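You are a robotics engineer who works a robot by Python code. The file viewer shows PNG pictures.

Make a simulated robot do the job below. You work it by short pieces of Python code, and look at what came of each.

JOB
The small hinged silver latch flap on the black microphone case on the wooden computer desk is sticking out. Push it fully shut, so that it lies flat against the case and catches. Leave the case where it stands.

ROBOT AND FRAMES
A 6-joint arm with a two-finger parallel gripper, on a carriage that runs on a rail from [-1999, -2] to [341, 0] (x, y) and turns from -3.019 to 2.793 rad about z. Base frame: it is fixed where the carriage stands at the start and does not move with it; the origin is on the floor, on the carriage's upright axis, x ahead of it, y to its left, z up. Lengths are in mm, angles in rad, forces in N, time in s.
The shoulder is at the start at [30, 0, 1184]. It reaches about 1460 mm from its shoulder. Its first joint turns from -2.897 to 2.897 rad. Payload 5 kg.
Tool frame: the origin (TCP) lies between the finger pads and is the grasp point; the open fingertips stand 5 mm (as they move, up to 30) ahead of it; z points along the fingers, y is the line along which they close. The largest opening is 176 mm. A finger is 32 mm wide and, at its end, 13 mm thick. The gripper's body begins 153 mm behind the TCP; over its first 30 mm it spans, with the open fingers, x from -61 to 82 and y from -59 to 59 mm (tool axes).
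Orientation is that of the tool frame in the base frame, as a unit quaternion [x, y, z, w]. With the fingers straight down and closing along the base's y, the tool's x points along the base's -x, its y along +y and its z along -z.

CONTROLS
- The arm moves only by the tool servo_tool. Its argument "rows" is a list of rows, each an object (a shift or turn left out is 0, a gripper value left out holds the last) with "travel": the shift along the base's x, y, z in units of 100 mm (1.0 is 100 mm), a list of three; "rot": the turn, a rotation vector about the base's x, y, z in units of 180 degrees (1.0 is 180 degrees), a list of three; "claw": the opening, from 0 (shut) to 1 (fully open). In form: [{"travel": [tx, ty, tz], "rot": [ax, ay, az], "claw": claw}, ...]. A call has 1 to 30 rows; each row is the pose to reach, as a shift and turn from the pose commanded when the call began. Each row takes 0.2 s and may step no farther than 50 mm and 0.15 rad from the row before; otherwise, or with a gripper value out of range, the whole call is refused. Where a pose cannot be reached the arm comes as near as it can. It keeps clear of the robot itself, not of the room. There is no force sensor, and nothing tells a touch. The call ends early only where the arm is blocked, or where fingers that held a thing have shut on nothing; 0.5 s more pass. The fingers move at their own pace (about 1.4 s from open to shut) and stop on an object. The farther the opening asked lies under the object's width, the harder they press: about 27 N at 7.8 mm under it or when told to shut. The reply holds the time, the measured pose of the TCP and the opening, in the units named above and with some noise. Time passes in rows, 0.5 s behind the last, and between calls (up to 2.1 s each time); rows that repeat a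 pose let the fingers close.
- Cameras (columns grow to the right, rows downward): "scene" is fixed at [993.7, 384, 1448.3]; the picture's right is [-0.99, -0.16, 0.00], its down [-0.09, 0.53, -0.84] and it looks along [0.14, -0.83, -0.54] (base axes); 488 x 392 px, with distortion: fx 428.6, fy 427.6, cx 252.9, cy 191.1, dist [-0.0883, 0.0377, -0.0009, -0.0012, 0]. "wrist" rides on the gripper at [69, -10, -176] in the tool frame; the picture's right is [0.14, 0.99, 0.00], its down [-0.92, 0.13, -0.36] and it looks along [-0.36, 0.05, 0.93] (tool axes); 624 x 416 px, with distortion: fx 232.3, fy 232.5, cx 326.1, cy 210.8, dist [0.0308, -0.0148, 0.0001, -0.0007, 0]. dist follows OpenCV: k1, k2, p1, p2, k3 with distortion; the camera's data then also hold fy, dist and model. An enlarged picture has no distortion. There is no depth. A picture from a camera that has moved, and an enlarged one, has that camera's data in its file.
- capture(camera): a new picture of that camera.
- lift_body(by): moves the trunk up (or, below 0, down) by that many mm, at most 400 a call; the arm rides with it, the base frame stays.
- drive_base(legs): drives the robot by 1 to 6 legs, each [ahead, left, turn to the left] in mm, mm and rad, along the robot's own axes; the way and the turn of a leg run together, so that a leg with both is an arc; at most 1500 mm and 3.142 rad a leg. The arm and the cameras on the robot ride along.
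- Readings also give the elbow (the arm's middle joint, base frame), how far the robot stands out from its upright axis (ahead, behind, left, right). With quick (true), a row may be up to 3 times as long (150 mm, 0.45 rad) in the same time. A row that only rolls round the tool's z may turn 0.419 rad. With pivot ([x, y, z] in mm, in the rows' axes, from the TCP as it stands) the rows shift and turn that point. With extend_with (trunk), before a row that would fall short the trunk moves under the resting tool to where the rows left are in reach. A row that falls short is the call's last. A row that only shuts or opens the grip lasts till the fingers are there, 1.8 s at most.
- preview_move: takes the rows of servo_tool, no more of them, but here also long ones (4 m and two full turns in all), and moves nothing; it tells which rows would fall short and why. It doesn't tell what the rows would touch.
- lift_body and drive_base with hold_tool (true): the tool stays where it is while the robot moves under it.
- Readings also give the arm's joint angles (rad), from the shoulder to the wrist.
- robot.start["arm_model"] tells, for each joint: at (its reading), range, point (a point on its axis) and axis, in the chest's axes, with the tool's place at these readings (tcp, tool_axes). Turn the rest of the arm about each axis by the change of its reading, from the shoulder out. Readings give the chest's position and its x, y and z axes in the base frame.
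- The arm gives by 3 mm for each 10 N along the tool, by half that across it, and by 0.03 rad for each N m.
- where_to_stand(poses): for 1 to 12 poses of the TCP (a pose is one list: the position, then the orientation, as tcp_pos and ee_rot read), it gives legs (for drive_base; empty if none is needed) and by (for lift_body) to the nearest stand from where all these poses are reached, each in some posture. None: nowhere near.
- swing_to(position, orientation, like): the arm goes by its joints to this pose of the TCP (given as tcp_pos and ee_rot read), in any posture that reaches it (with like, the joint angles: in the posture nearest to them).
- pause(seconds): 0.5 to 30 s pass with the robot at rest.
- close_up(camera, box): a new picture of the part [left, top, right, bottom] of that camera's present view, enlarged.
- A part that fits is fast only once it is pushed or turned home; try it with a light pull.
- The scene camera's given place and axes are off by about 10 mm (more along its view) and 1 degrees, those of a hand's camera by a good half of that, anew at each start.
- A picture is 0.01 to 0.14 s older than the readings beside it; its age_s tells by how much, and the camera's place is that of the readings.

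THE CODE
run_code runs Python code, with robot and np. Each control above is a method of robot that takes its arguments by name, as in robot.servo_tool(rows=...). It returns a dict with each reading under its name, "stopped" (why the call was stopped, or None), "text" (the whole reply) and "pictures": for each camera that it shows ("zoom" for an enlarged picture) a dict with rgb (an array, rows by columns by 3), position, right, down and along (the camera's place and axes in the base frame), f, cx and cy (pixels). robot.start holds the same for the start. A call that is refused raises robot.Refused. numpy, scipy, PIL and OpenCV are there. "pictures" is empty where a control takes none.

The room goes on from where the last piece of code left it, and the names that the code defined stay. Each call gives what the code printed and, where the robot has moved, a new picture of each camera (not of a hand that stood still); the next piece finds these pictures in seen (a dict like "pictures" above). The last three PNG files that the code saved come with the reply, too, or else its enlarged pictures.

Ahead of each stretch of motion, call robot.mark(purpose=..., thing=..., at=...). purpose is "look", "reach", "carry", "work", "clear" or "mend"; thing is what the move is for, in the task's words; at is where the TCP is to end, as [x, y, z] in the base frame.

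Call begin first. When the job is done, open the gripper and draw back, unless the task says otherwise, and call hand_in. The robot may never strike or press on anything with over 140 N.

Request:
begin()

```text
The code runs in /workdir/runs/start0.
time: 0.0
tcp_pos: [801.4, -254.0, 1109.0]
ee_rot: [0.0, 1.0, 0.0, 0.0]
width: 176.0
joint angles: [0.318, 0.614, 0.0, 1.604, 0.0, 0.923, -0.318]
elbow: [421.9, -129.2, 1688.0]
trunk travel left (down, up): [-151.0, 199.0]
robot x, y, heading: [1.0, 0.3, 0.002]
stands out: [869.0, 2230.0, 374.0, 374.0]
chest position: [1.1, -1.2, 1184.2]
chest axes: [[1.0, 0.0, 0.0], [0.0, 1.0, 0.0], [0.0, 0.0, 1.0]]
at 0 s; pictures: scene, wrist
```

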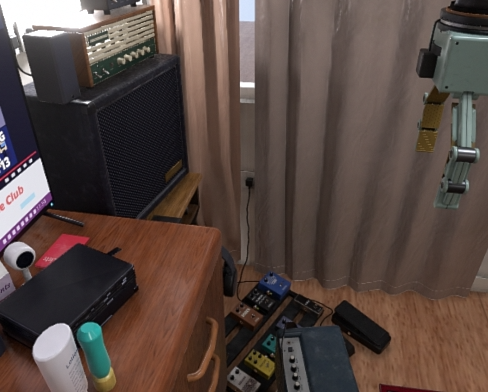

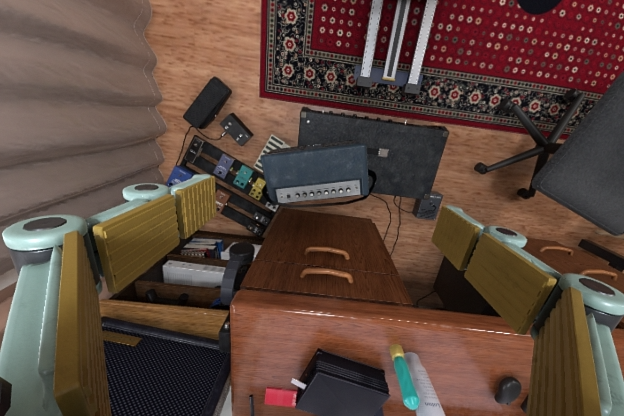

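```python
print(robot.start.keys())
print(robot.start['arm_model'])
for k,p in robot.start['pictures'].items():
    print(k,{a:b for a,b in p.items() if a!='rgb'})
z1=robot.close_up(camera='scene',box=[0,220,160,350])
z2=robot.close_up(camera='scene',box=[80,230,160,295])
z3=robot.close_up(camera='wrist',box=[270,335,400,416])
for z in (z1,z2,z3):
    print({a:b for a,b in z['pictures']['zoom'].items() if a!='rgb'}, z['pictures']['zoom']['rgb'].shape)
print(z1['text'])
```

```text
dict_keys(['stopped', 'text', 'time', 'tcp_pos', 'ee_rot', 'width', 'joint angles', 'elbow', 'trunk travel left (down, up)', 'robot x, y, heading', 'stands out', 'chest position', 'chest axes', 'pictures', 'arm_model'])
{'at': [0.31817, 0.61383, 0.0, 1.60361, -0.00017, 0.92398, -0.31817], 'range': [[-2.86234, 2.86234], [-1.46608, 2.05949], [0.0, 0.0], [0.03491, 2.56563], [-2.86234, 2.86234], [-2.00713, 2.00713], [-3.00197, 3.00197]], 'point': [[30.0, 0.0, -178.0], [30.0, 0.0, 0.0], [136.6, -35.1, 159.3], [420.4, -128.6, 505.1], [560.2, -174.6, 450.3], [802.7, -254.5, 257.5], [802.7, -254.5, 187.5]], 'axis': [[0.0, 0.0, -1.0], [0.3128, 0.9498, 0.0], [0.0, 0.0, 0.0], [0.3128, 0.9498, 0.0], [0.758, -0.2496, -0.6026], [0.3128, 0.9498, -0.0001], [0.0, -0.0001, -1.0]], 'slides': [False, False, False, False, False, False, False], 'tcp': [802.7, -254.5, -75.5], 'tool_axes': [[-1.0, 0.0, 0.0], [0.0, 1.0, -0.0001], [0.0, -0.0001, -1.0]]}
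scene {'position': array([ 993.7,  384. , 1448.3]), 'right': array([-0.9863, -0.1649,  0.    ]), 'down': array([-0.0886,  0.5299, -0.8434]), 'along': array([ 0.1391, -0.8319, -0.5373]), 'f': 428.6, 'cx': 252.9, 'cy': 191.1, 'fy': 427.6, 'dist': array([-0.0883,  0.0377, -0.0009, -0.0012,  0.    ]), 'model': 'radial', 'age_s': 0.109}
wrist {'position': array([ 734.3, -264.1, 1285.1]), 'right': array([-1.379e-01,  9.904e-01, -9.000e-04]), 'down': array([0.9233, 0.1289, 0.3618]), 'along': array([ 0.3584,  0.0491, -0.9322]), 'f': 232.3, 'cx': 326.1, 'cy': 210.8, 'fy': 232.5, 'dist': array([ 0.0308, -0.0148,  0.0001, -0.0007,  0.    ]), 'model': 'radial', 'age_s': 0.137}
{'position': array([ 993.7,  384. , 1448.3]), 'right': array([-0.9863, -0.1649,  0.    ]), 'down': array([-0.0886,  0.5299, -0.8434]), 'along': array([ 0.1391, -0.8319, -0.5373]), 'f': 1232.4, 'cx': 754.4, 'cy': -83.7, 'age_s': 0.109} (392, 488, 3)
{'position': array([ 993.7,  384. , 1448.3]), 'right': array([-0.9863, -0.1649,  0.    ]), 'down': array([-0.0886,  0.5299, -0.8434]), 'along': array([ 0.1391, -0.8319, -0.5373]), 'f': 2508.2, 'cx': 1031.6, 'cy': -229.3, 'age_s': 0.109} (392, 488, 3)
{'position': array([ 734.3, -264.1, 1285.1]), 'right': array([-1.379e-01,  9.904e-01, -9.000e-04]), 'down': array([0.9233, 0.1289, 0.3618]), 'along': array([ 0.3584,  0.0491, -0.9322]), 'f': 1125.3, 'cx': 269.0, 'cy': -580.2, 'age_s': 0.137} (414, 624, 3)
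2.88 times; it has an f, cx and cy of its own
at 0 s; pictures: 002_zoom.png, 003_zoom.png, 004_zoom.png
```

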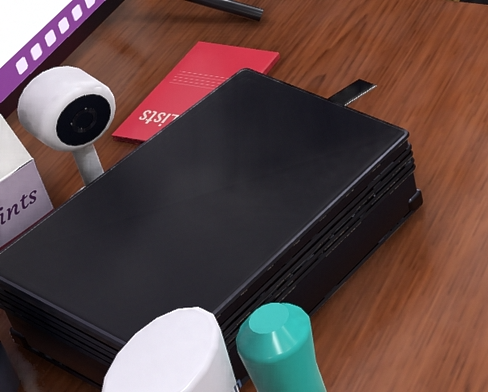

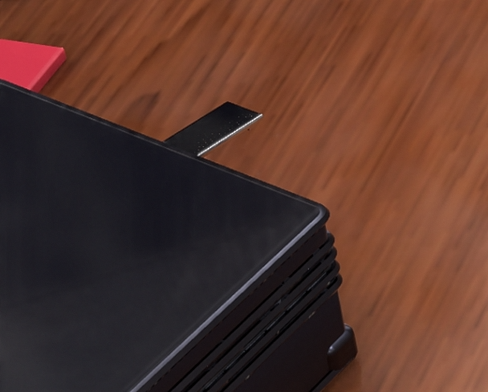

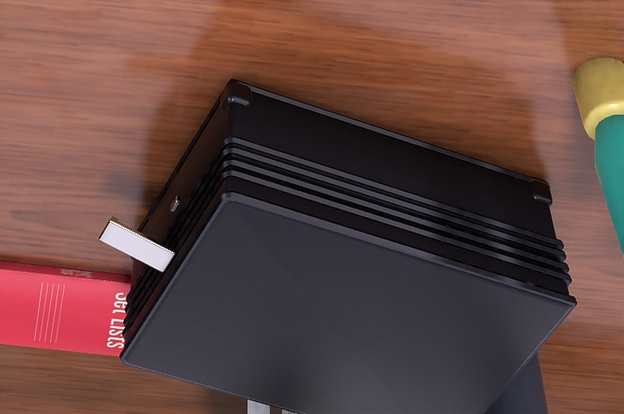

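```python
from PIL import Image
import cv2
z4=robot.close_up(camera='wrist',box=[282,366,324,396])
z5=robot.close_up(camera='scene',box=[95,238,135,270])
def save(p,name,s=2):
    im=cv2.resize(p['rgb'],None,fx=s,fy=s,interpolation=cv2.INTER_CUBIC)
    Image.fromarray(im).save(name)
Z=lambda z:z['pictures']['zoom']
for z in (z4,z5):
    print({a:b for a,b in Z(z).items() if a!='rgb'}, Z(z)['rgb'].shape)
def saveg(p,name,s=2,g=0.6):
    im=cv2.resize(p['rgb'],None,fx=s,fy=s,interpolation=cv2.INTER_CUBIC)
    im=(255*(im/255.)**g).astype(np.uint8)
    Image.fromarray(im).save(name)
saveg(Z(z4),'a.png');saveg(Z(z3),'b.png');saveg(Z(z1),'c.png')
```

```text
{'position': array([ 734.3, -264.1, 1285.1]), 'right': array([-1.379e-01,  9.904e-01, -9.000e-04]), 'down': array([0.9233, 0.1289, 0.3618]), 'along': array([ 0.3584,  0.0491, -0.9322]), 'f': 3281.0, 'cx': 633.4, 'cy': -2165.6, 'age_s': 0.137} (414, 624, 3)
{'position': array([ 993.7,  384. , 1448.3]), 'right': array([-0.9863, -0.1649,  0.    ]), 'down': array([-0.0886,  0.5299, -0.8434]), 'along': array([ 0.1391, -0.8319, -0.5373]), 'f': 5069.8, 'cx': 1892.2, 'cy': -558.9, 'age_s': 0.109} (392, 488, 3)
at 0 s; pictures: a.png, b.png, c.png
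```

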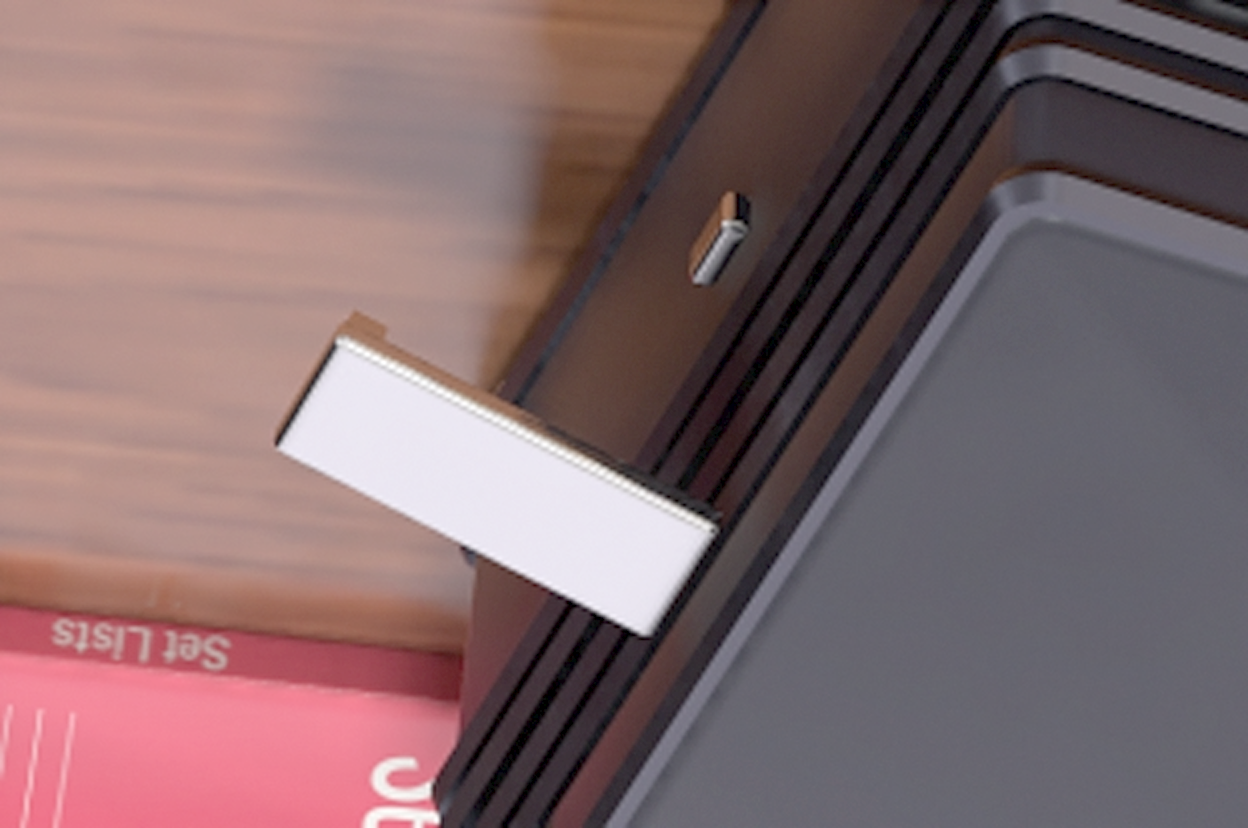

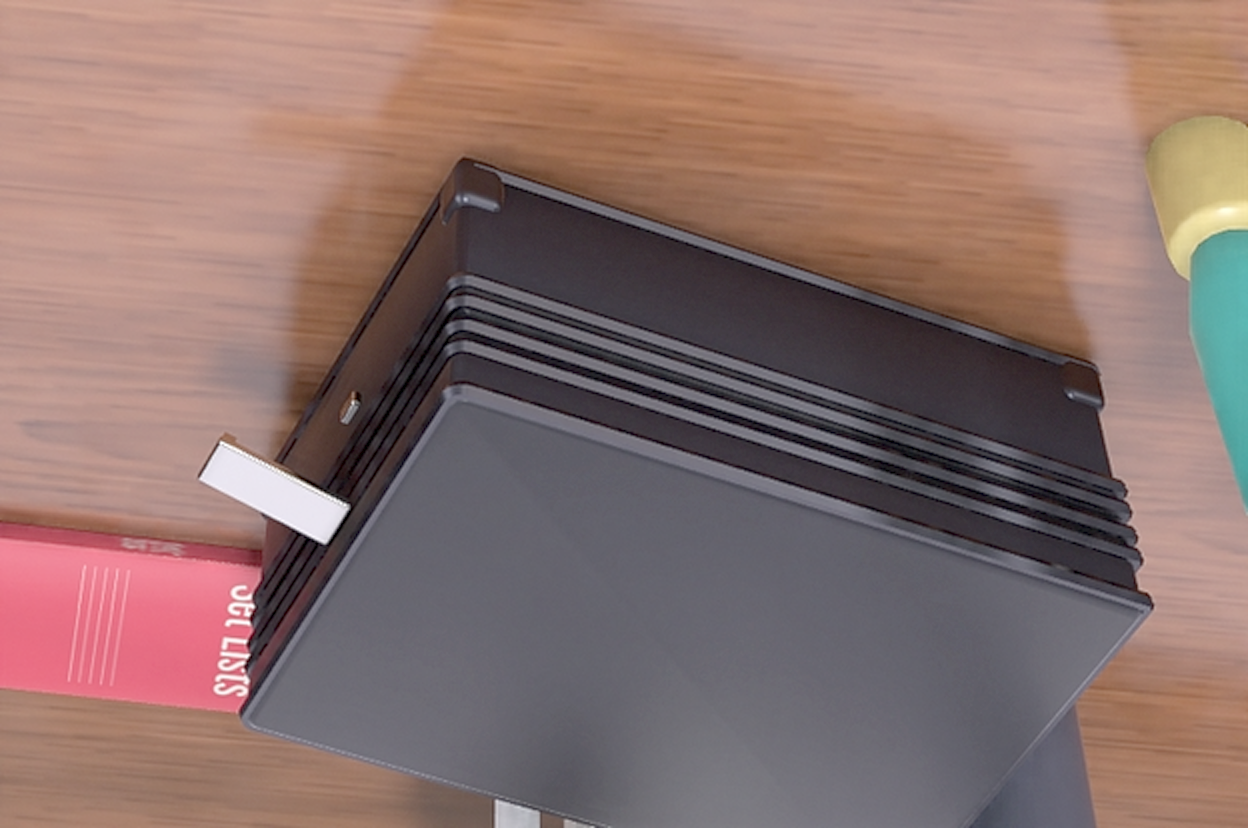

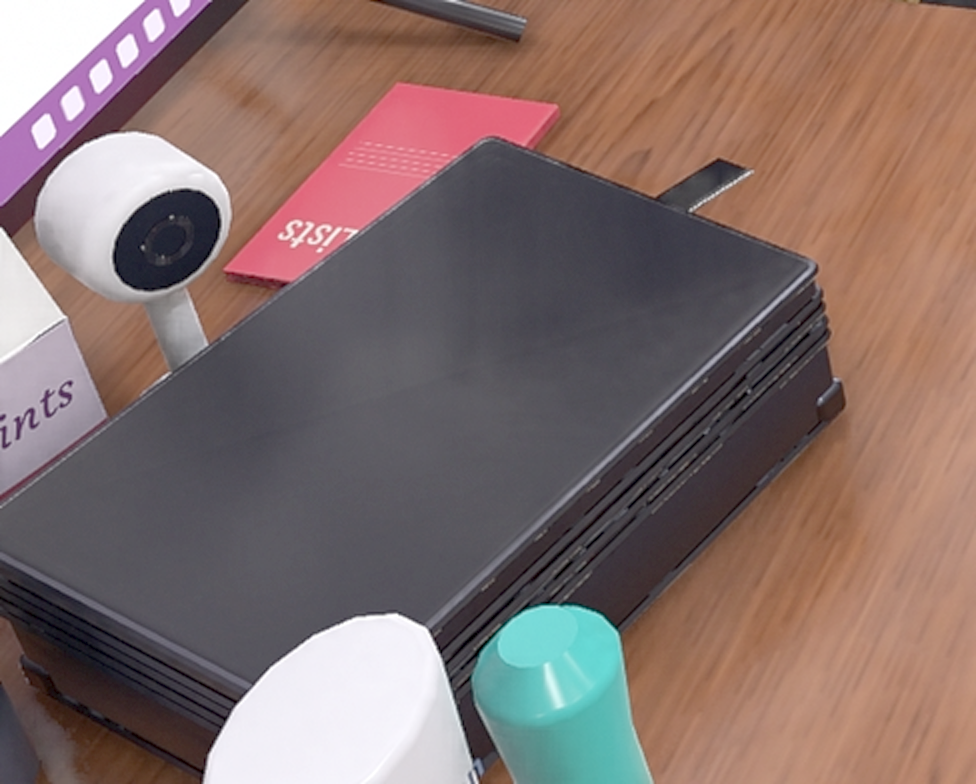

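```python
np.set_printoptions(precision=2,suppress=True)
def ray(p,u,v,s=1):
    u=(u+0.5)/s-0.5; v=(v+0.5)/s-0.5
    if 'dist' in p:
        K=np.array([[p['f'],0,p['cx']],[0,p['fy'],p['cy']],[0,0,1]])
        x,y=cv2.undistortPoints(np.array([[[u,v]]],float),K,np.array(p['dist']))[0,0]
    else:
        x=(u-p['cx'])/p['f'];y=(v-p['cy'])/p['f']
    d=x*p['right']+y*p['down']+p['along']
    return p['position'],d/np.linalg.norm(d)
def tri(*rs):
    A=np.zeros((3,3));b=np.zeros(3)
    for o,d in rs:
        M=np.eye(3)-np.outer(d,d);A+=M;b+=M@o
    X=np.linalg.solve(A,b)
    return X,np.array([np.linalg.norm(np.cross(X-o,d)) for o,d in rs])
def onz(r,z):
    o,d=r;return o+d*(z-o[2])/d[2]
def proj(p,X,s=1):
    d=np.array(X)-p['position'];c=np.array([d@p['right'],d@p['down'],d@p['along']])
    if 'dist' in p:
        K=np.array([[p['f'],0,p['cx']],[0,p['fy'],p['cy']],[0,0,1]])
        uv=cv2.projectPoints(c[None],np.zeros(3),np.zeros(3),K,np.array(p['dist']))[0][0,0]
    else: uv=np.array([p['cx']+p['f']*c[0]/c[2],p['cy']+p['f']*c[1]/c[2]])
    return (uv+0.5)*s-0.5
S1,S2,W3,W4=Z(z1),Z(z2),Z(z3),Z(z4)
print('top near-flap corner',tri(ray(S1,812,266,2),ray(W3,456,397,2)))
print('top far-flap corner',tri(ray(S1,490,139,2),ray(W3,246,720,2)))
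print('bottom near',tri(ray(S1,843,408,2),ray(W3,466,160,2)))
print('flap tip near',tri(ray(S2,262,114),ray(W4,338,340,2)))
print('flap tip far',tri(ray(S2,227,101),ray(W4,278,444,2)))
print('book corner', tri(ray(S1,557,105,2),ray(robot.start['pictures']['wrist'],265,389)))
saveg(robot.start['pictures']['scene'],'a.png',3,0.7);saveg(robot.start['pictures']['wrist'],'b.png',2,0.7)
```

```text
top near-flap corner (array([1335.18, -201.38,  872.51]), array([3.4, 3.4]))
top far-flap corner (array([1476.93, -244.6 ,  873.98]), array([3.33, 3.33]))
bottom near (array([1334.18, -201.22,  804.29]), array([2.77, 2.77]))
flap tip near (array([1386.34, -262.43,  856.66]), array([3.23, 3.23]))
flap tip far (array([1401.8 , -266.91,  856.88]), array([3.19, 3.19]))
book corner (array([1515.98, -341.31,  809.05]), array([4.26, 4.26]))
at 0 s; pictures: a.png, b.png
```

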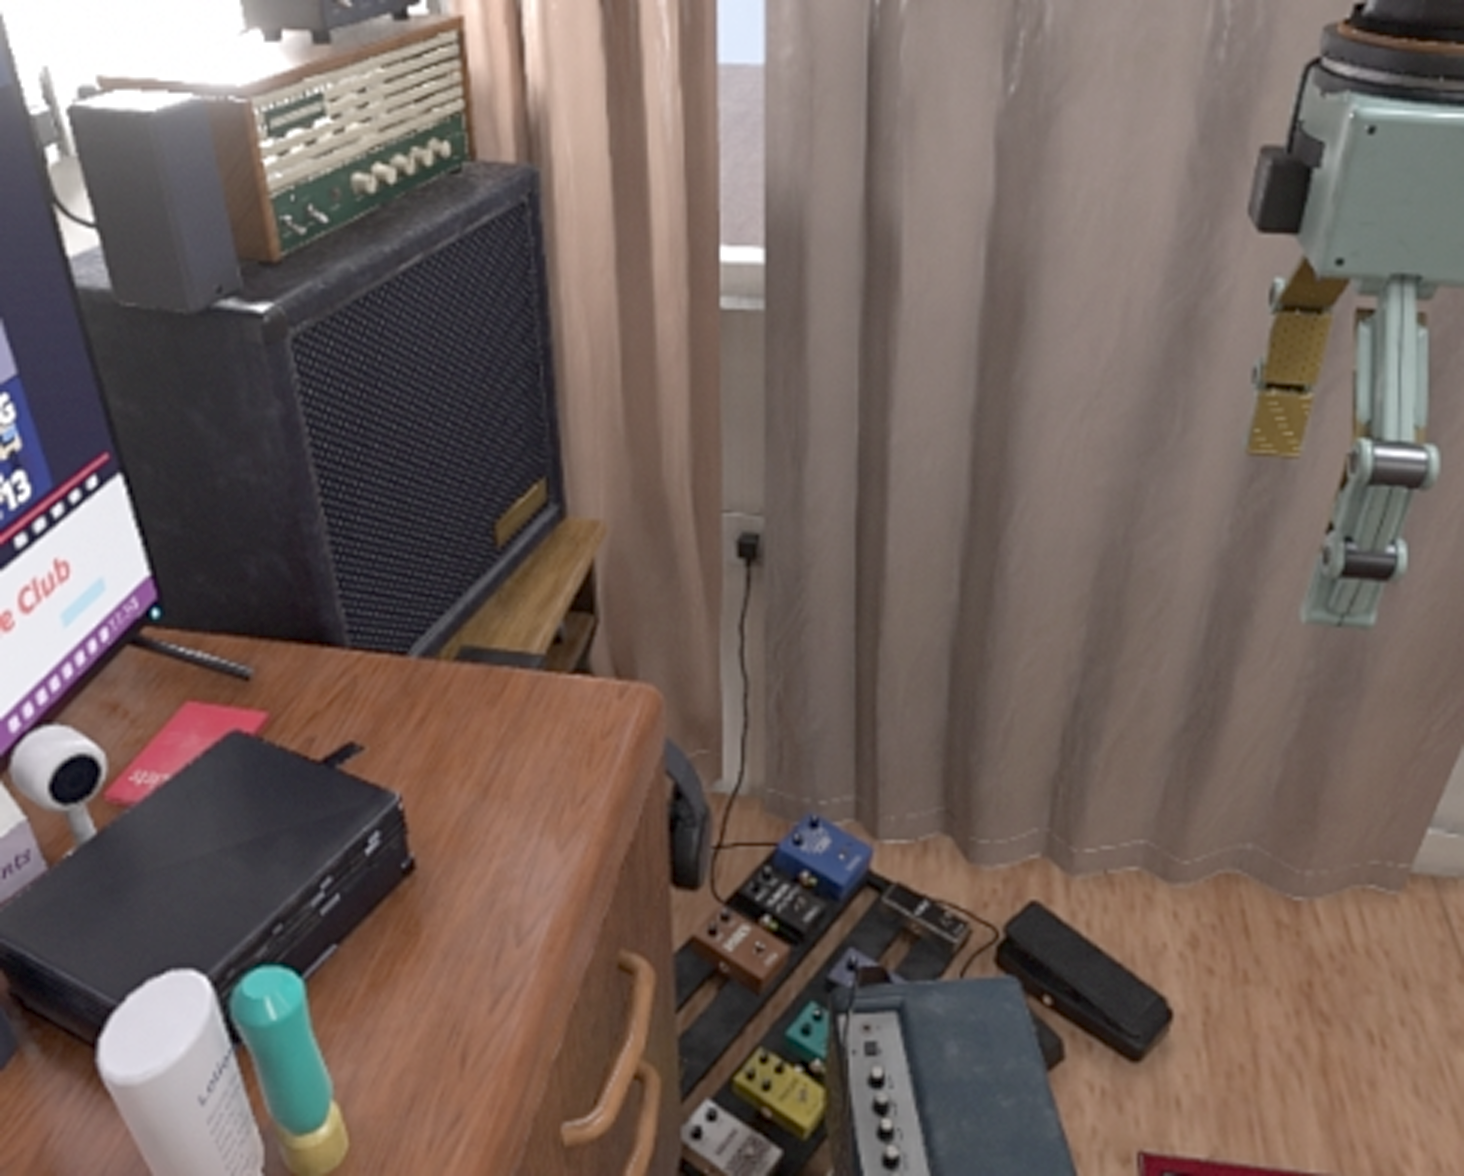

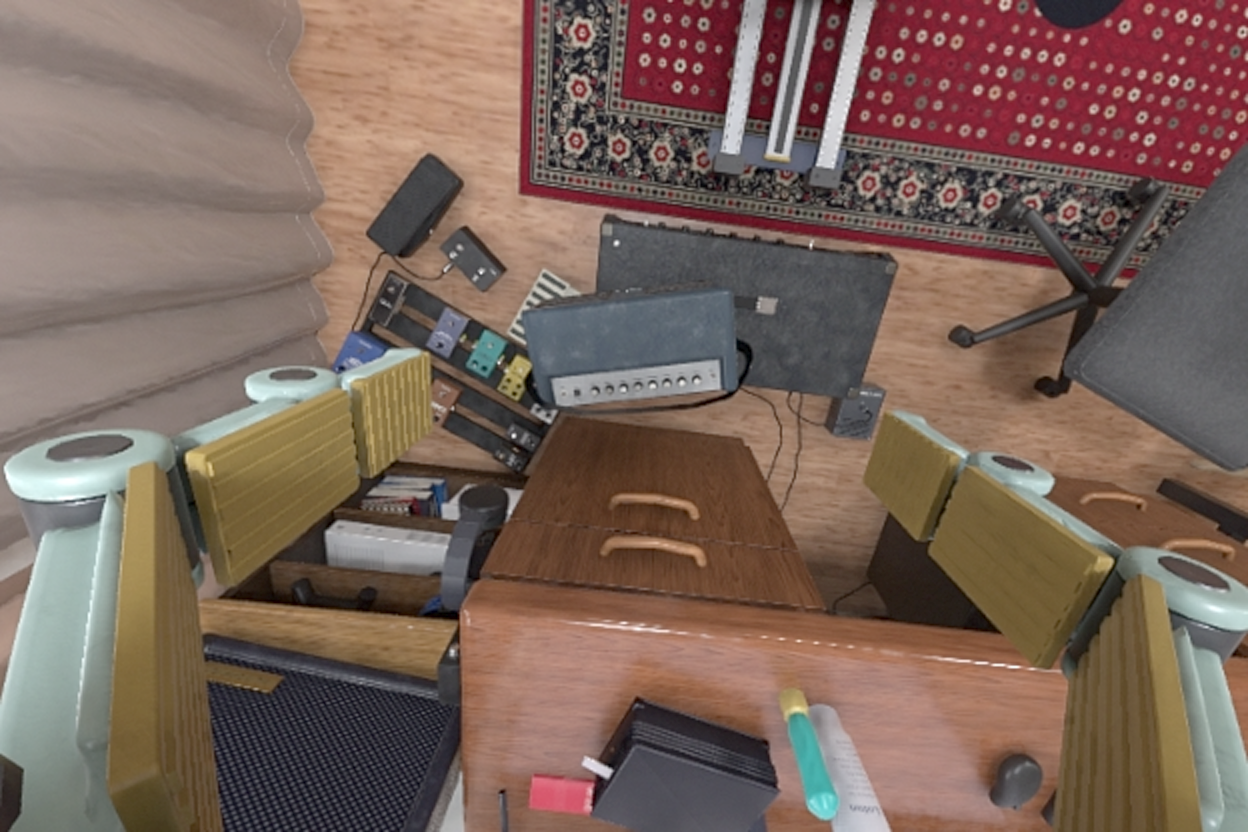

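```python
from scipy.spatial.transform import Rotation as Ro
P0=robot.start['pictures'];Sc0,Wr0=P0['scene'],P0['wrist']
print('rail end',onz(ray(Wr0,778,160,2),50))
for z in (300,400,500): print('amp near edge',z,onz(ray(Wr0,605,218,2),z),onz(ray(Wr0,895,258,2),z))
print('desk corner',tri(ray(Sc0,655,692,3),ray(Wr0,466,610,2)))
print('monitor foot',tri(ray(Sc0,250,674,3),ray(Wr0,503,792,2)))
print('teal top',tri(ray(Sc0,266,992,3),ray(Wr0,824,808,2)))
print('cab corner', onz(ray(Sc0,345,645,3),803))
h=np.array([141.75,-43.22,0]);h/=np.linalg.norm(h);ez=np.array([0,0,1.]);n=np.cross(h,ez);print(h,n)
def onplane(r,p,nn):
    o,d=r;return o+d*((p-o)@nn)/(d@nn)
tipn=onz(ray(W4,338,340,2),856.7)
hn=onplane(ray(W4,717,528,2),tipn,h);print('tip',tipn,'hinge',hn,np.linalg.norm(hn-tipn))
print('stud',onplane(ray(W4,725,228,2),tipn+3*h,h))
def RB(t):
    z=-n*np.sin(t)-ez*np.cos(t);x=-n*np.cos(t)+ez*np.sin(t);return Ro.from_matrix(np.c_[x,np.cross(z,x),z])
def RA(t):
    z=-n*np.sin(t)-ez*np.cos(t);x=-h;return Ro.from_matrix(np.c_[x,np.cross(z,x),z])
for nm,R in (('B',RB(np.radians(25))),('A',RA(np.radians(30)))):
    ps=[list(np.array([1404,-229,830])+a*n+b*ez-R.apply([0,0,30]))+list(R.as_quat()) for a,b in ((14,0),(35,30),(50,120))]
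    print(nm,robot.where_to_stand(poses=[[float(v) for v in p] for p in ps])['text'])
f1=robot.close_up(camera='scene',box=[400,110,488,220])
f2=robot.close_up(camera='wrist',box=[150,165,240,245])
f3=robot.close_up(camera='wrist',box=[410,198,500,278])
saveg(Z(f1),'a.png',2,.8);saveg(Z(f2),'b.png',2,.8);saveg(Z(f3),'c.png',2,.8)
```

```text
rail end [522.85  -0.6   50.  ]
amp near edge 300 [ 706.7  -361.83  300.  ] [700.92 215.98 300.  ]
amp near edge 400 [ 709.5  -351.91  400.  ] [704.31 167.25 400.  ]
amp near edge 500 [ 712.3  -341.99  500.  ] [707.7  118.51 500.  ]
desk corner (array([1223.45, -446.69,  788.74]), array([3.72, 3.72]))
monitor foot (array([1553.11, -382.58,  811.23]), array([2.07, 2.07]))
teal top (array([1304.66,   14.25,  940.45]), array([2.99, 2.99]))
cab corner [1496.08 -443.    803.  ]
[ 0.96 -0.29  0.  ] [-0.29 -0.96  0.  ]
tip [1391.69 -263.73  856.7 ] hinge [1403.48 -225.05  863.22] 40.956733811597154
stud [1406.22 -226.36  832.75]
B legs: None
by: None
A legs: None
by: None
at 0 s; pictures: scene, wrist, a.png, b.png, c.png
```

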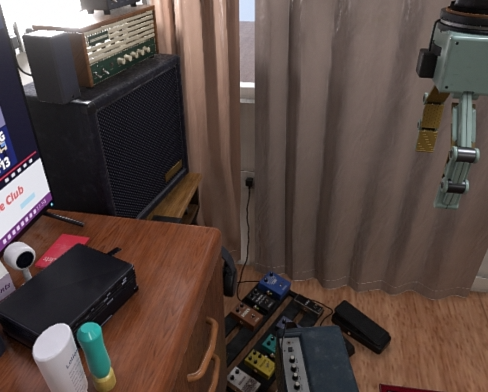

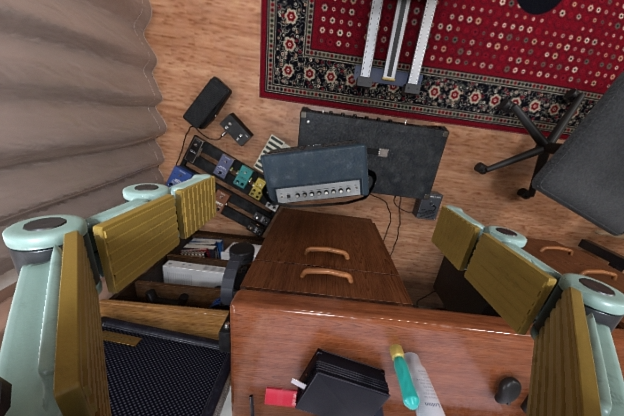

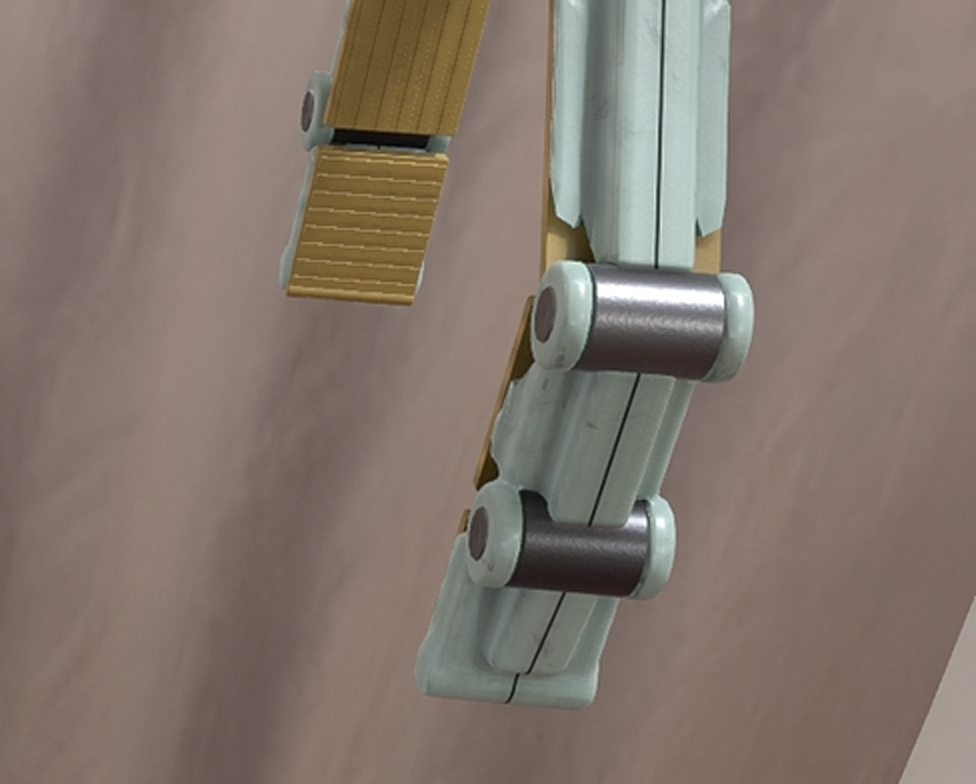

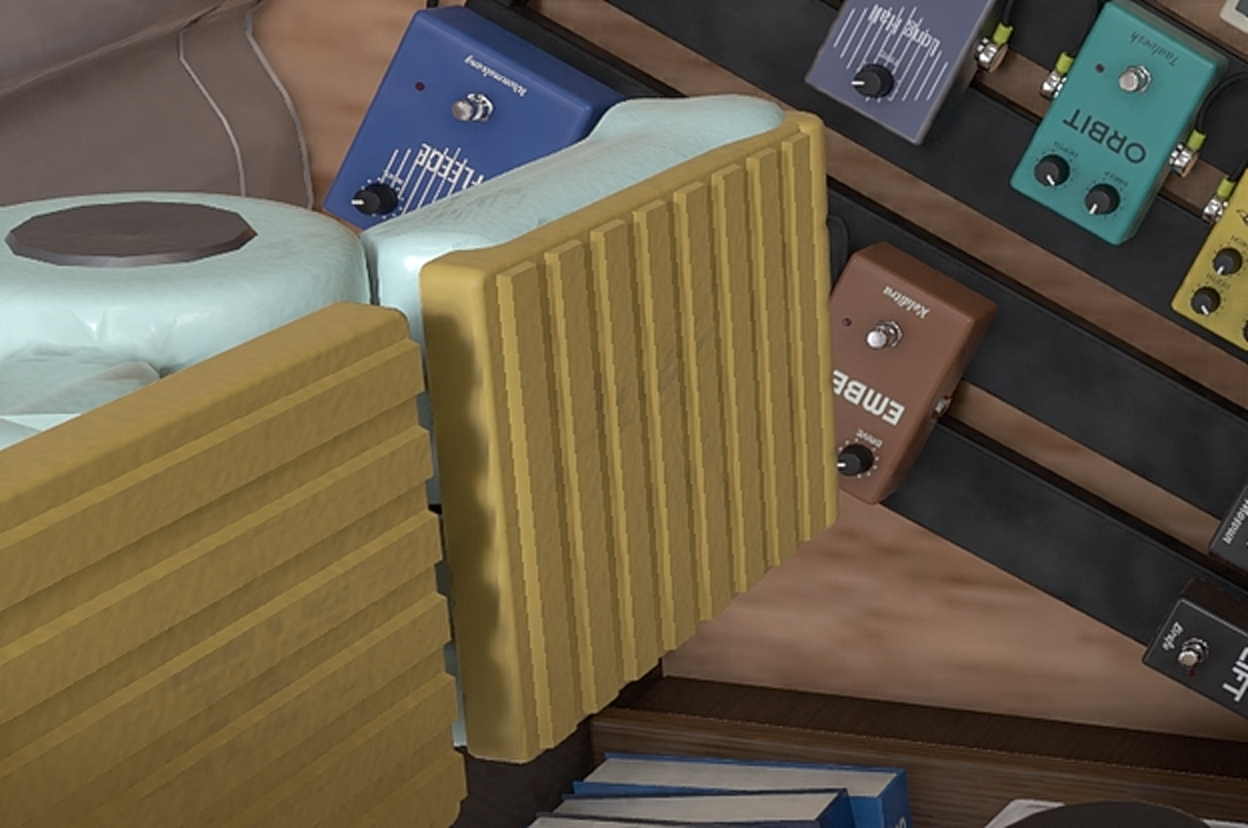

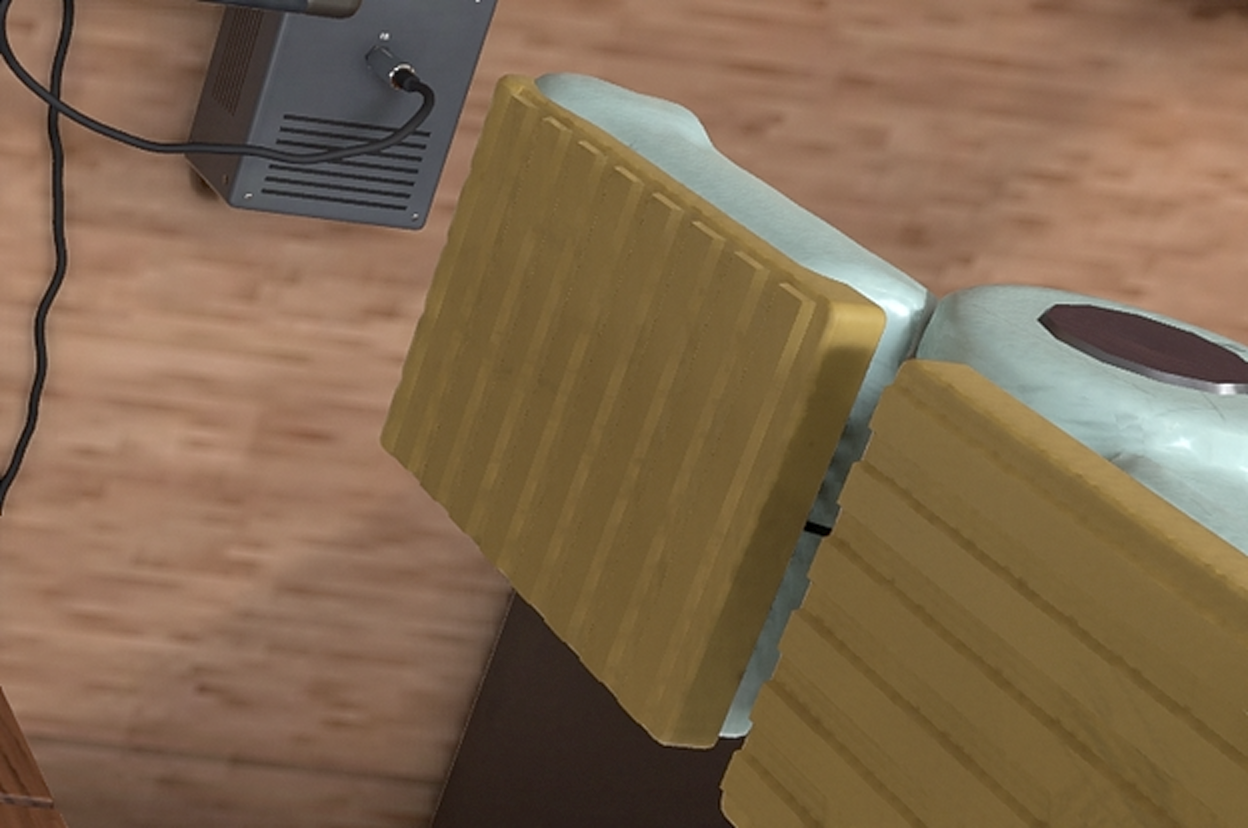

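```python
def wts(R,c=np.array([1404,-229,830])):
    ps=[list(c+a*n+b*ez-R.apply([0,0,30]))+list(R.as_quat()) for a,b in ((14,0),(35,30),(50,80))]
    r=robot.where_to_stand(poses=[[float(v) for v in p] for p in ps])
    return r['text'].replace('\n',' '), np.array(ps[0][:3])-R.apply([0,0,333])
for lean in (0,5,10,20,30,45):
    L=Ro.from_rotvec(n*np.radians(lean))
    for nm,R in (('B',RB(np.radians(25))),('A',RA(np.radians(30)))):
        print(lean,nm,(L*R).apply([0,0,1]),wts(L*R))
for t in (10,40,55):
    print(t,wts(RB(np.radians(t))),wts(RA(np.radians(t))))
```

```text
0 B [ 0.12  0.4  -0.91] ('legs: [[336.7, 0.4, 0.0]] by: 0.0', array([1355.18, -389.13, 1158.99]))
0 A [ 0.15  0.48 -0.87] ('legs: None by: None', array([1346.98, -416.  , 1144.37]))
5 B [ 0.2   0.38 -0.9 ] ('legs: [[336.7, 0.4, 0.0]] by: 0.0', array([1327.75, -380.77, 1157.74]))
5 A [ 0.22  0.46 -0.86] ('legs: [[336.7, 0.4, 0.0]] by: 0.0', array([1320.78, -408.01, 1143.17]))
10 B [ 0.27  0.36 -0.89] ('legs: [[336.7, 0.4, 0.0]] by: 0.0', array([1300.53, -372.47, 1153.99]))
10 A [ 0.29  0.43 -0.85] ('legs: [[336.7, 0.4, 0.0]] by: 0.0', array([1294.77, -400.08, 1139.59]))
20 B [ 0.42  0.31 -0.85] ('legs: [[336.7, 0.4, 0.0]] by: 0.0', array([1247.55, -356.32, 1139.15]))
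20 A [ 0.43  0.39 -0.81] ('legs: [[336.7, 0.4, 0.0]] by: 0.0', array([1244.14, -384.64, 1125.41]))
30 B [ 0.56  0.27 -0.78] ('legs: [[336.7, 0.4, 0.0]] by: 0.0', array([1197.83, -341.16, 1114.91]))
30 A [ 0.56  0.35 -0.75] ('legs: [[336.7, 0.4, 0.0]] by: 0.0', array([1196.63, -370.16, 1102.25]))
45 B [ 0.74  0.22 -0.64] ('legs: [[298.9, 0.3, 0.0]] by: 0.0', array([1132.66, -321.29, 1062.63]))
45 A [ 0.73  0.3  -0.61] ('legs: [[298.9, 0.3, 0.0]] by: 0.0', array([1134.36, -351.17, 1052.29]))
10 ('legs: [[336.7, 0.4, 0.0]] by: 0.0', array([1381.53, -302.69, 1187.49])) ('legs: [[336.7, 0.4, 0.0]] by: 0.0', array([1381.53, -302.69, 1187.49]))
40 ('legs: None by: None', array([1331.87, -465.58, 1108.07])) ('legs: None by: None', array([1331.87, -465.58, 1108.07]))
55 ('legs: None by: None', array([1313.19, -526.82, 1038.21])) ('legs: None by: None', array([1313.19, -526.82, 1038.21]))
at 0 s; pictures: scene, wrist
```

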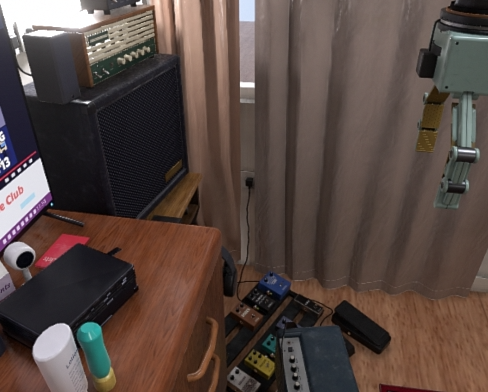

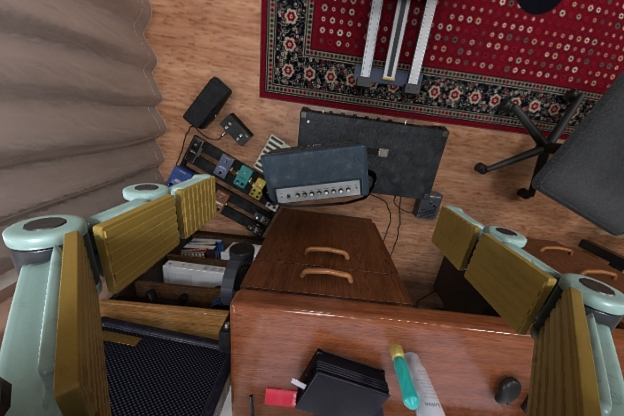

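```python
robot.mark(purpose='reach',thing='silver latch flap on the black microphone case',at=[1138,-254,1109])
r=robot.drive_base(legs=[[336.7,0,0]])
print(r['text'])
W1=robot.capture(camera='wrist')['pictures']['wrist']
def zoom_at(cam,p,X,w):
    u,v=proj(p,X);H,Wd=p['rgb'].shape[:2];hh=w*H/Wd
    l=min(max(0,u-w/2),Wd-w);t=min(max(0,v-hh/2),H-hh)
    r=robot.close_up(camera=cam,box=[int(l),int(t),int(l+w),int(t+hh)])
    z=Z(r);z['tcp']=r.get('tcp_pos');z['rot']=r.get('ee_rot');return z
W1a=zoom_at('wrist',W1,[1400,-235,845],104)
W1b=zoom_at('wrist',W1,[1400,-180,845],220)
saveg(W1a,'a.png');saveg(W1b,'b.png');print(W1a['tcp'])
```

```text
time: 2.4
tcp_pos: [1138.4, -254.7, 1108.2]
ee_rot: [0.0, 1.0, 0.0, -0.001]
width: 176.0
joint angles: [0.318, 0.614, 0.0, 1.604, 0.0, 0.925, -0.318]
elbow: [755.9, -127.2, 1688.6]
trunk travel left (down, up): [-151.0, 199.0]
robot x, y, heading: [333.4, -2.2, -0.002]
stands out: [869.0, 2566.0, 374.0, 374.0]
chest position: [335.6, -1.3, 1184.6]
chest axes: [[1.0, 0.0, -0.0001], [0.0, 1.0, 0.0], [0.0001, 0.0, 1.0]]
None
at 2 s; pictures: scene, wrist, a.png, b.png
```

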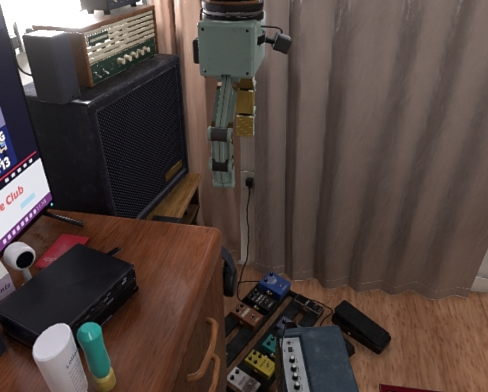

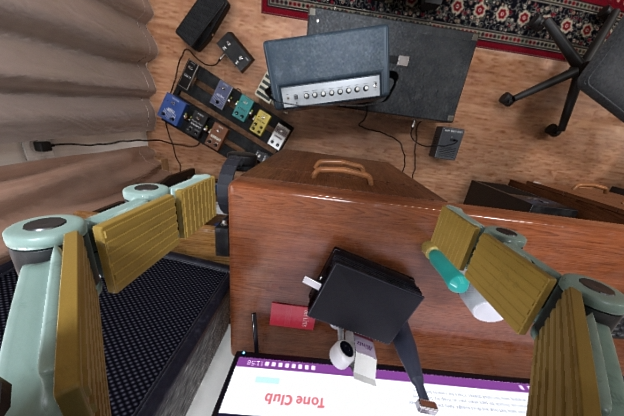

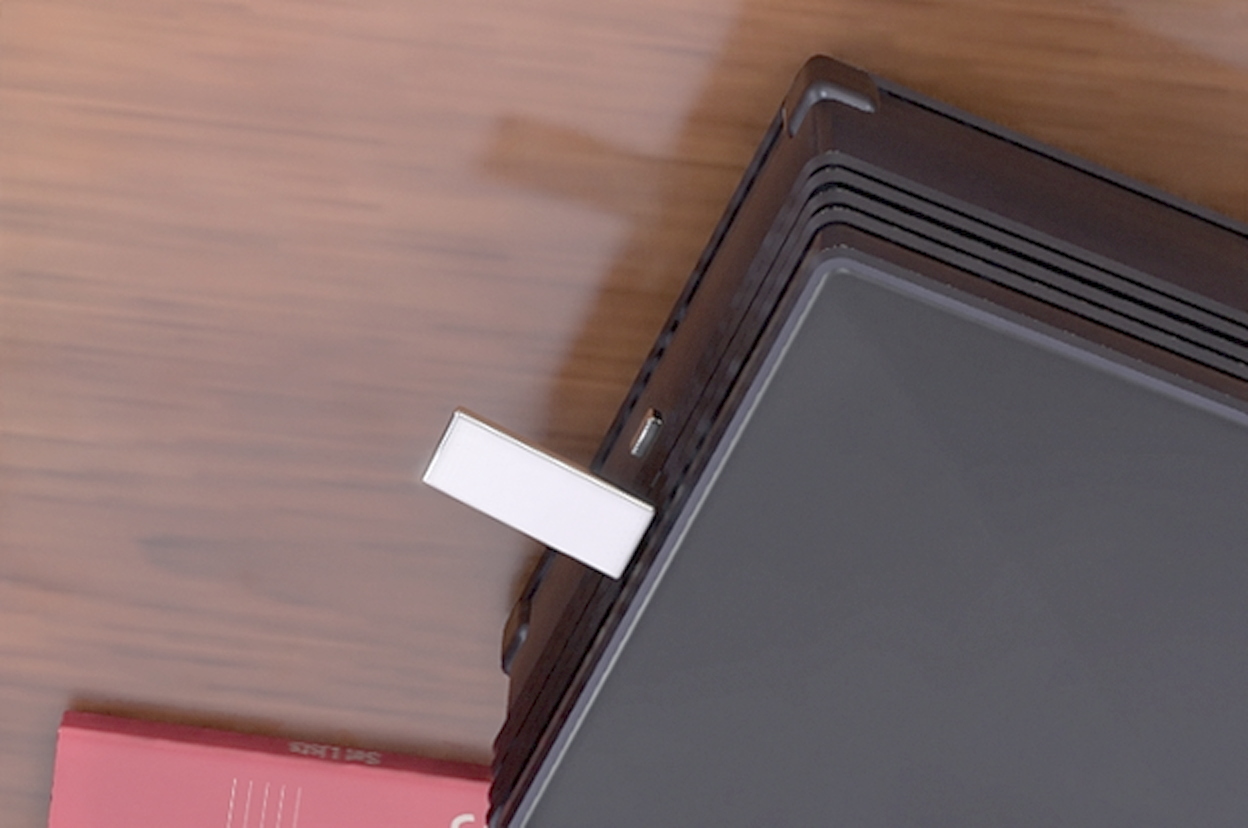

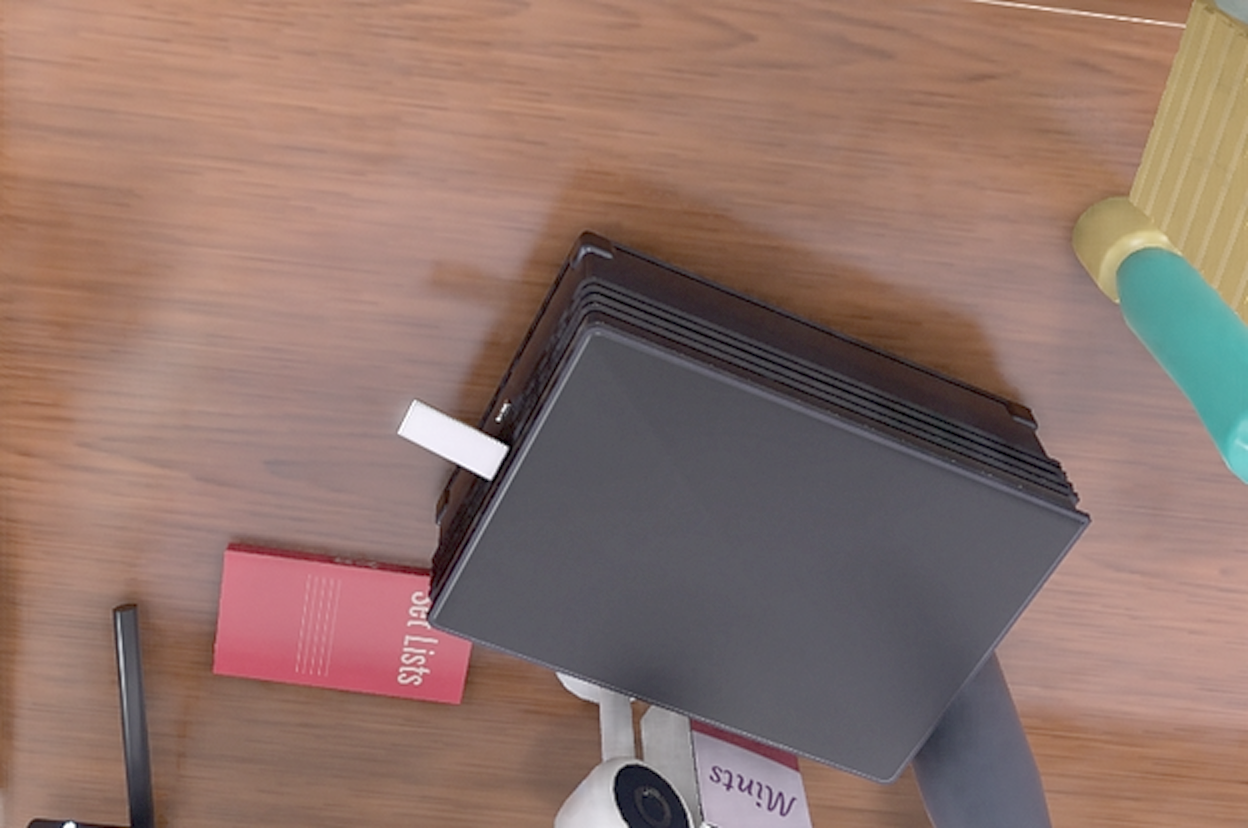

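```python
r1=r
print('tip near',tri(ray(W1a,458,411,2),ray(W4,338,340,2)),tri(ray(W1a,458,411,2),ray(S2,262,114)))
print('tip far',tri(ray(W1a,423,481,2),ray(W4,278,444,2)),tri(ray(W1a,423,481,2),ray(S2,227,101)))
print('hinge near',tri(ray(W1a,655,511,2),ray(W4,717,528,2)))
print('hinge far',tri(ray(W1a,618,577,2),ray(W4,647,637,2)))
print('stud',tri(ray(W1a,636,455,2),ray(W4,702,285,2)))
print('bottom near',tri(ray(W1a,817,56,2),ray(W3,466,158,2)))
print('monitor corner',tri(ray(W1,243,354),ray(Sc0,155,613,3)))
# cabinet: lower front edge
for x in (1450,1500,1550): print('cab top corner if x',x,onplane(ray(Sc0,270,312,3),np.array([x,0,0]),np.array([1,0,0])))
for u,v in ((228,270),(225,300),(170,410)):
    o,d=ray(Sc0,270,312,3);o2,d2=ray(Sc0,335,640,3)
    print('cab edge',onplane(ray(W1,u,v),o,np.cross(d,d2)))
saveg(W1,'a.png',2,.7)
g1=Z(robot.close_up(camera='scene',box=[180,110,290,198]));saveg(g1,'b.png',2,.8)
```

```text
tip near (array([1394.72, -265.17,  854.74]), array([1.45, 1.45])) (array([1391.12, -266.29,  852.34]), array([4.35, 4.35]))
tip far (array([1411.95, -269.84,  853.92]), array([1.6, 1.6])) (array([1407.02, -271.05,  852.7 ]), array([4.66, 4.66]))
hinge near (array([1407.7 , -226.42,  860.44]), array([1.62, 1.62]))
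hinge far (array([1422.47, -231.51,  861.83]), array([1.53, 1.53]))
stud (array([1419.27, -229.19,  829.81]), array([1.66, 1.66]))
bottom near (array([1342.53, -203.57,  799.99]), array([1.87, 1.87]))
monitor corner (array([1639.42, -395.17,  858.05]), array([6.02, 6.02]))
cab top corner if x 1450 [1450.   -360.29 1141.02]
cab top corner if x 1500 [1500.   -441.85 1107.35]
cab top corner if x 1550 [1550.   -523.41 1073.68]
cab edge [1546.87 -509.51  666.46]
cab edge [1510.58 -453.27  828.27]
cab edge [1498.33 -438.19 1064.95]
at 2 s; pictures: a.png, b.png
```

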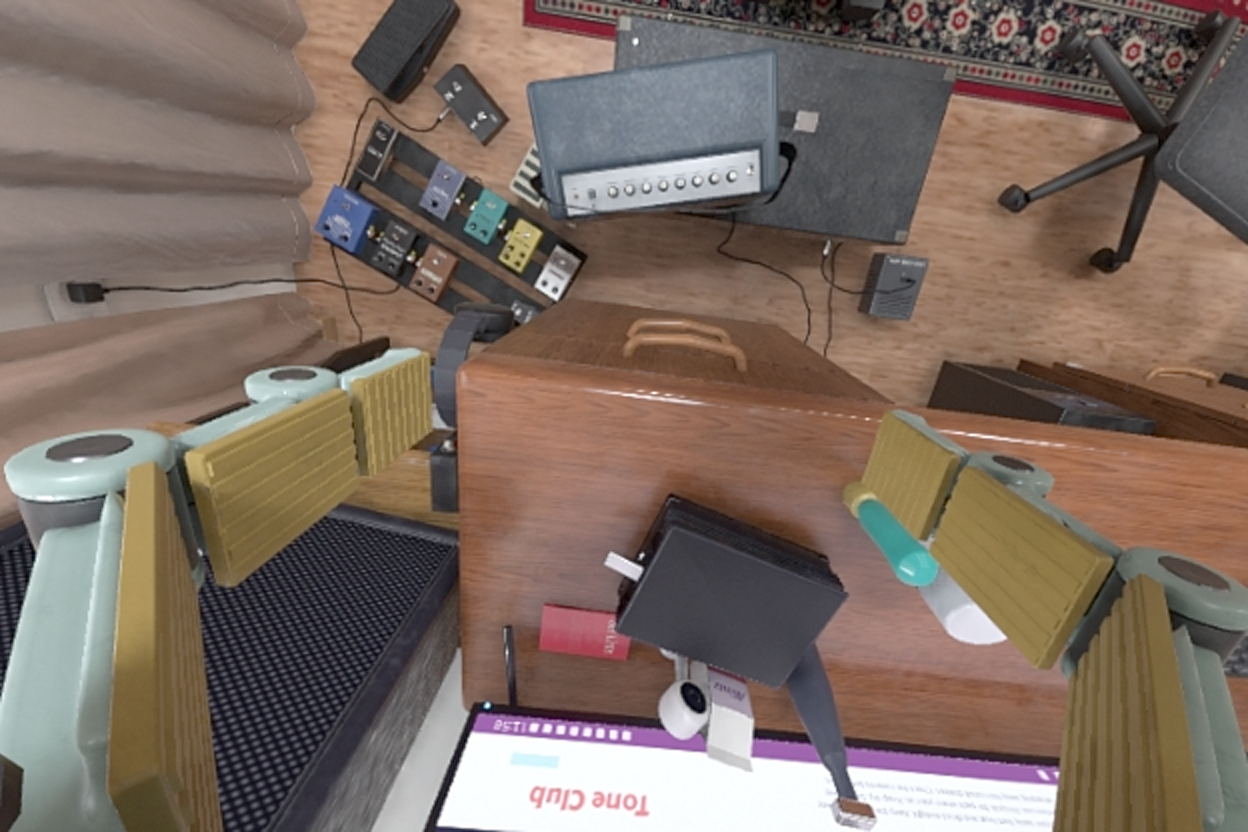

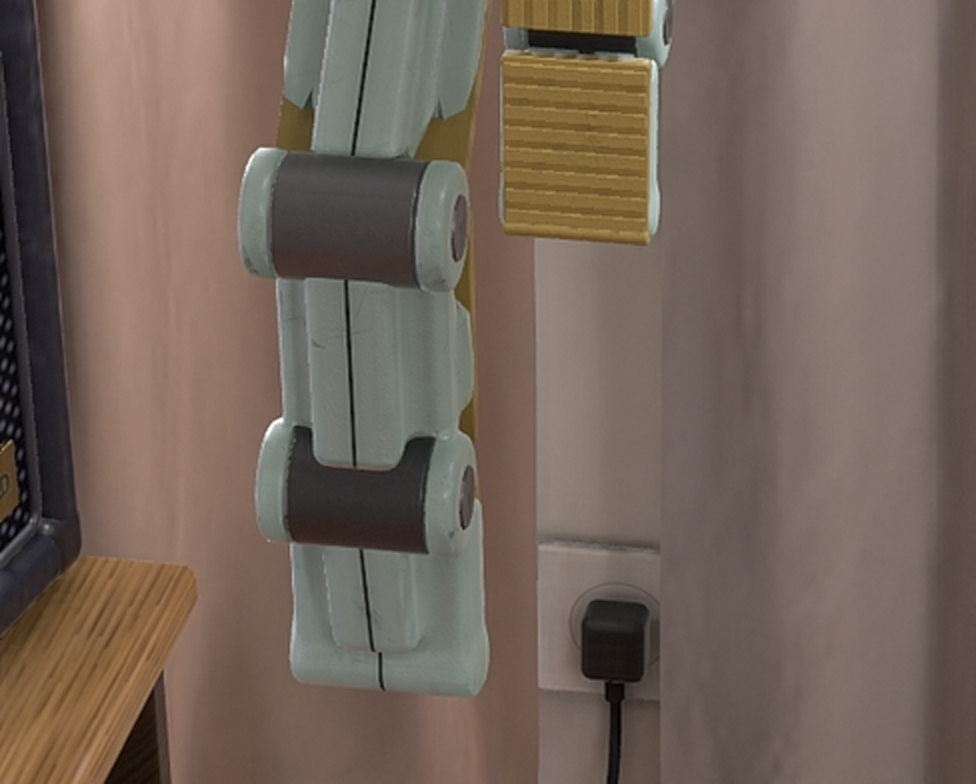

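```python
for p in (W1,W1a,W1b): print(p['position'],p['along']*100,p['right']*100)
for p in (Wr0,W3,W4,Z(f2),Z(f3)): print(p['position'],p['along']*100,p['right']*100)
f4=robot.close_up(camera='wrist',box=[150,165,240,245]);f5=robot.close_up(camera='wrist',box=[410,198,500,278])
Sc1=robot.capture(camera='scene')['pictures']['scene']
H0=np.array([1412.,-228.,861.])
TILT=np.radians(22);Rg=RB(TILT);E=np.array([16,0,30.])
p_cmd=np.array([1138.0,-254.5,1108.6]);R_cmd=Ro.from_quat([0,1,0,0])
pg=H0+14*n+70*ez-Rg.apply(E)
def mkrows(ps,Rs,claws=None):
    rows=[]
    for i,(p,R) in enumerate(zip(ps,Rs)):
        d={'travel':[float(v) for v in (p-p_cmd)/100],'rot':[float(v) for v in (R*R_cmd.inv()).as_rotvec()/np.pi]}
        if claws is not None:d['claw']=float(claws[i])
        rows.append(d)
    return rows
N=17
v=np.minimum(1,np.minimum(np.arange(N)+.7,N-np.arange(N)-.5)/3.2);s=np.cumsum(v)/v.sum()
rv=(Rg*R_cmd.inv()).as_rotvec()
ctrl=np.array([pg[0]-40,pg[1],p_cmd[2]-30])
ps=[(1-a)**2*p_cmd+2*a*(1-a)*ctrl+a*a*pg for a in s]
Rs=[Ro.from_rotvec(rv*a)*R_cmd for a in s]
rows=mkrows(ps,Rs,np.clip(1-(np.arange(N)+1)/10,0,1))
print(pg,np.linalg.norm(rv)*np.diff(s).max(),np.linalg.norm(np.diff(ps,axis=0),axis=1).max())
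print(robot.preview_move(rows=rows)['text'])
```

```text
[1069.2 -264.9 1284.1] [ 35.89   4.98 -93.21] [-13.78  99.05  -0.01]
[1069.2 -264.9 1284.1] [ 35.89   4.98 -93.21] [-13.78  99.05  -0.01]
[1069.2 -264.9 1284.1] [ 35.89   4.98 -93.21] [-13.78  99.05  -0.01]
[ 734.3 -264.1 1285.1] [ 35.84   4.91 -93.22] [-13.79  99.04  -0.09]
[ 734.3 -264.1 1285.1] [ 35.84   4.91 -93.22] [-13.79  99.04  -0.09]
[ 734.3 -264.1 1285.1] [ 35.84   4.91 -93.22] [-13.79  99.04  -0.09]
[ 734.3 -264.1 1285.1] [ 35.84   4.91 -93.22] [-13.79  99.04  -0.09]
[ 734.3 -264.1 1285.1] [ 35.84   4.91 -93.22] [-13.79  99.04  -0.09]
[1400.31 -266.33  952.82] 0.13527301125025637 28.610429281067926
every row is in reach
at 2 s; pictures: scene, wrist, 038_zoom.png, 039_zoom.png
```

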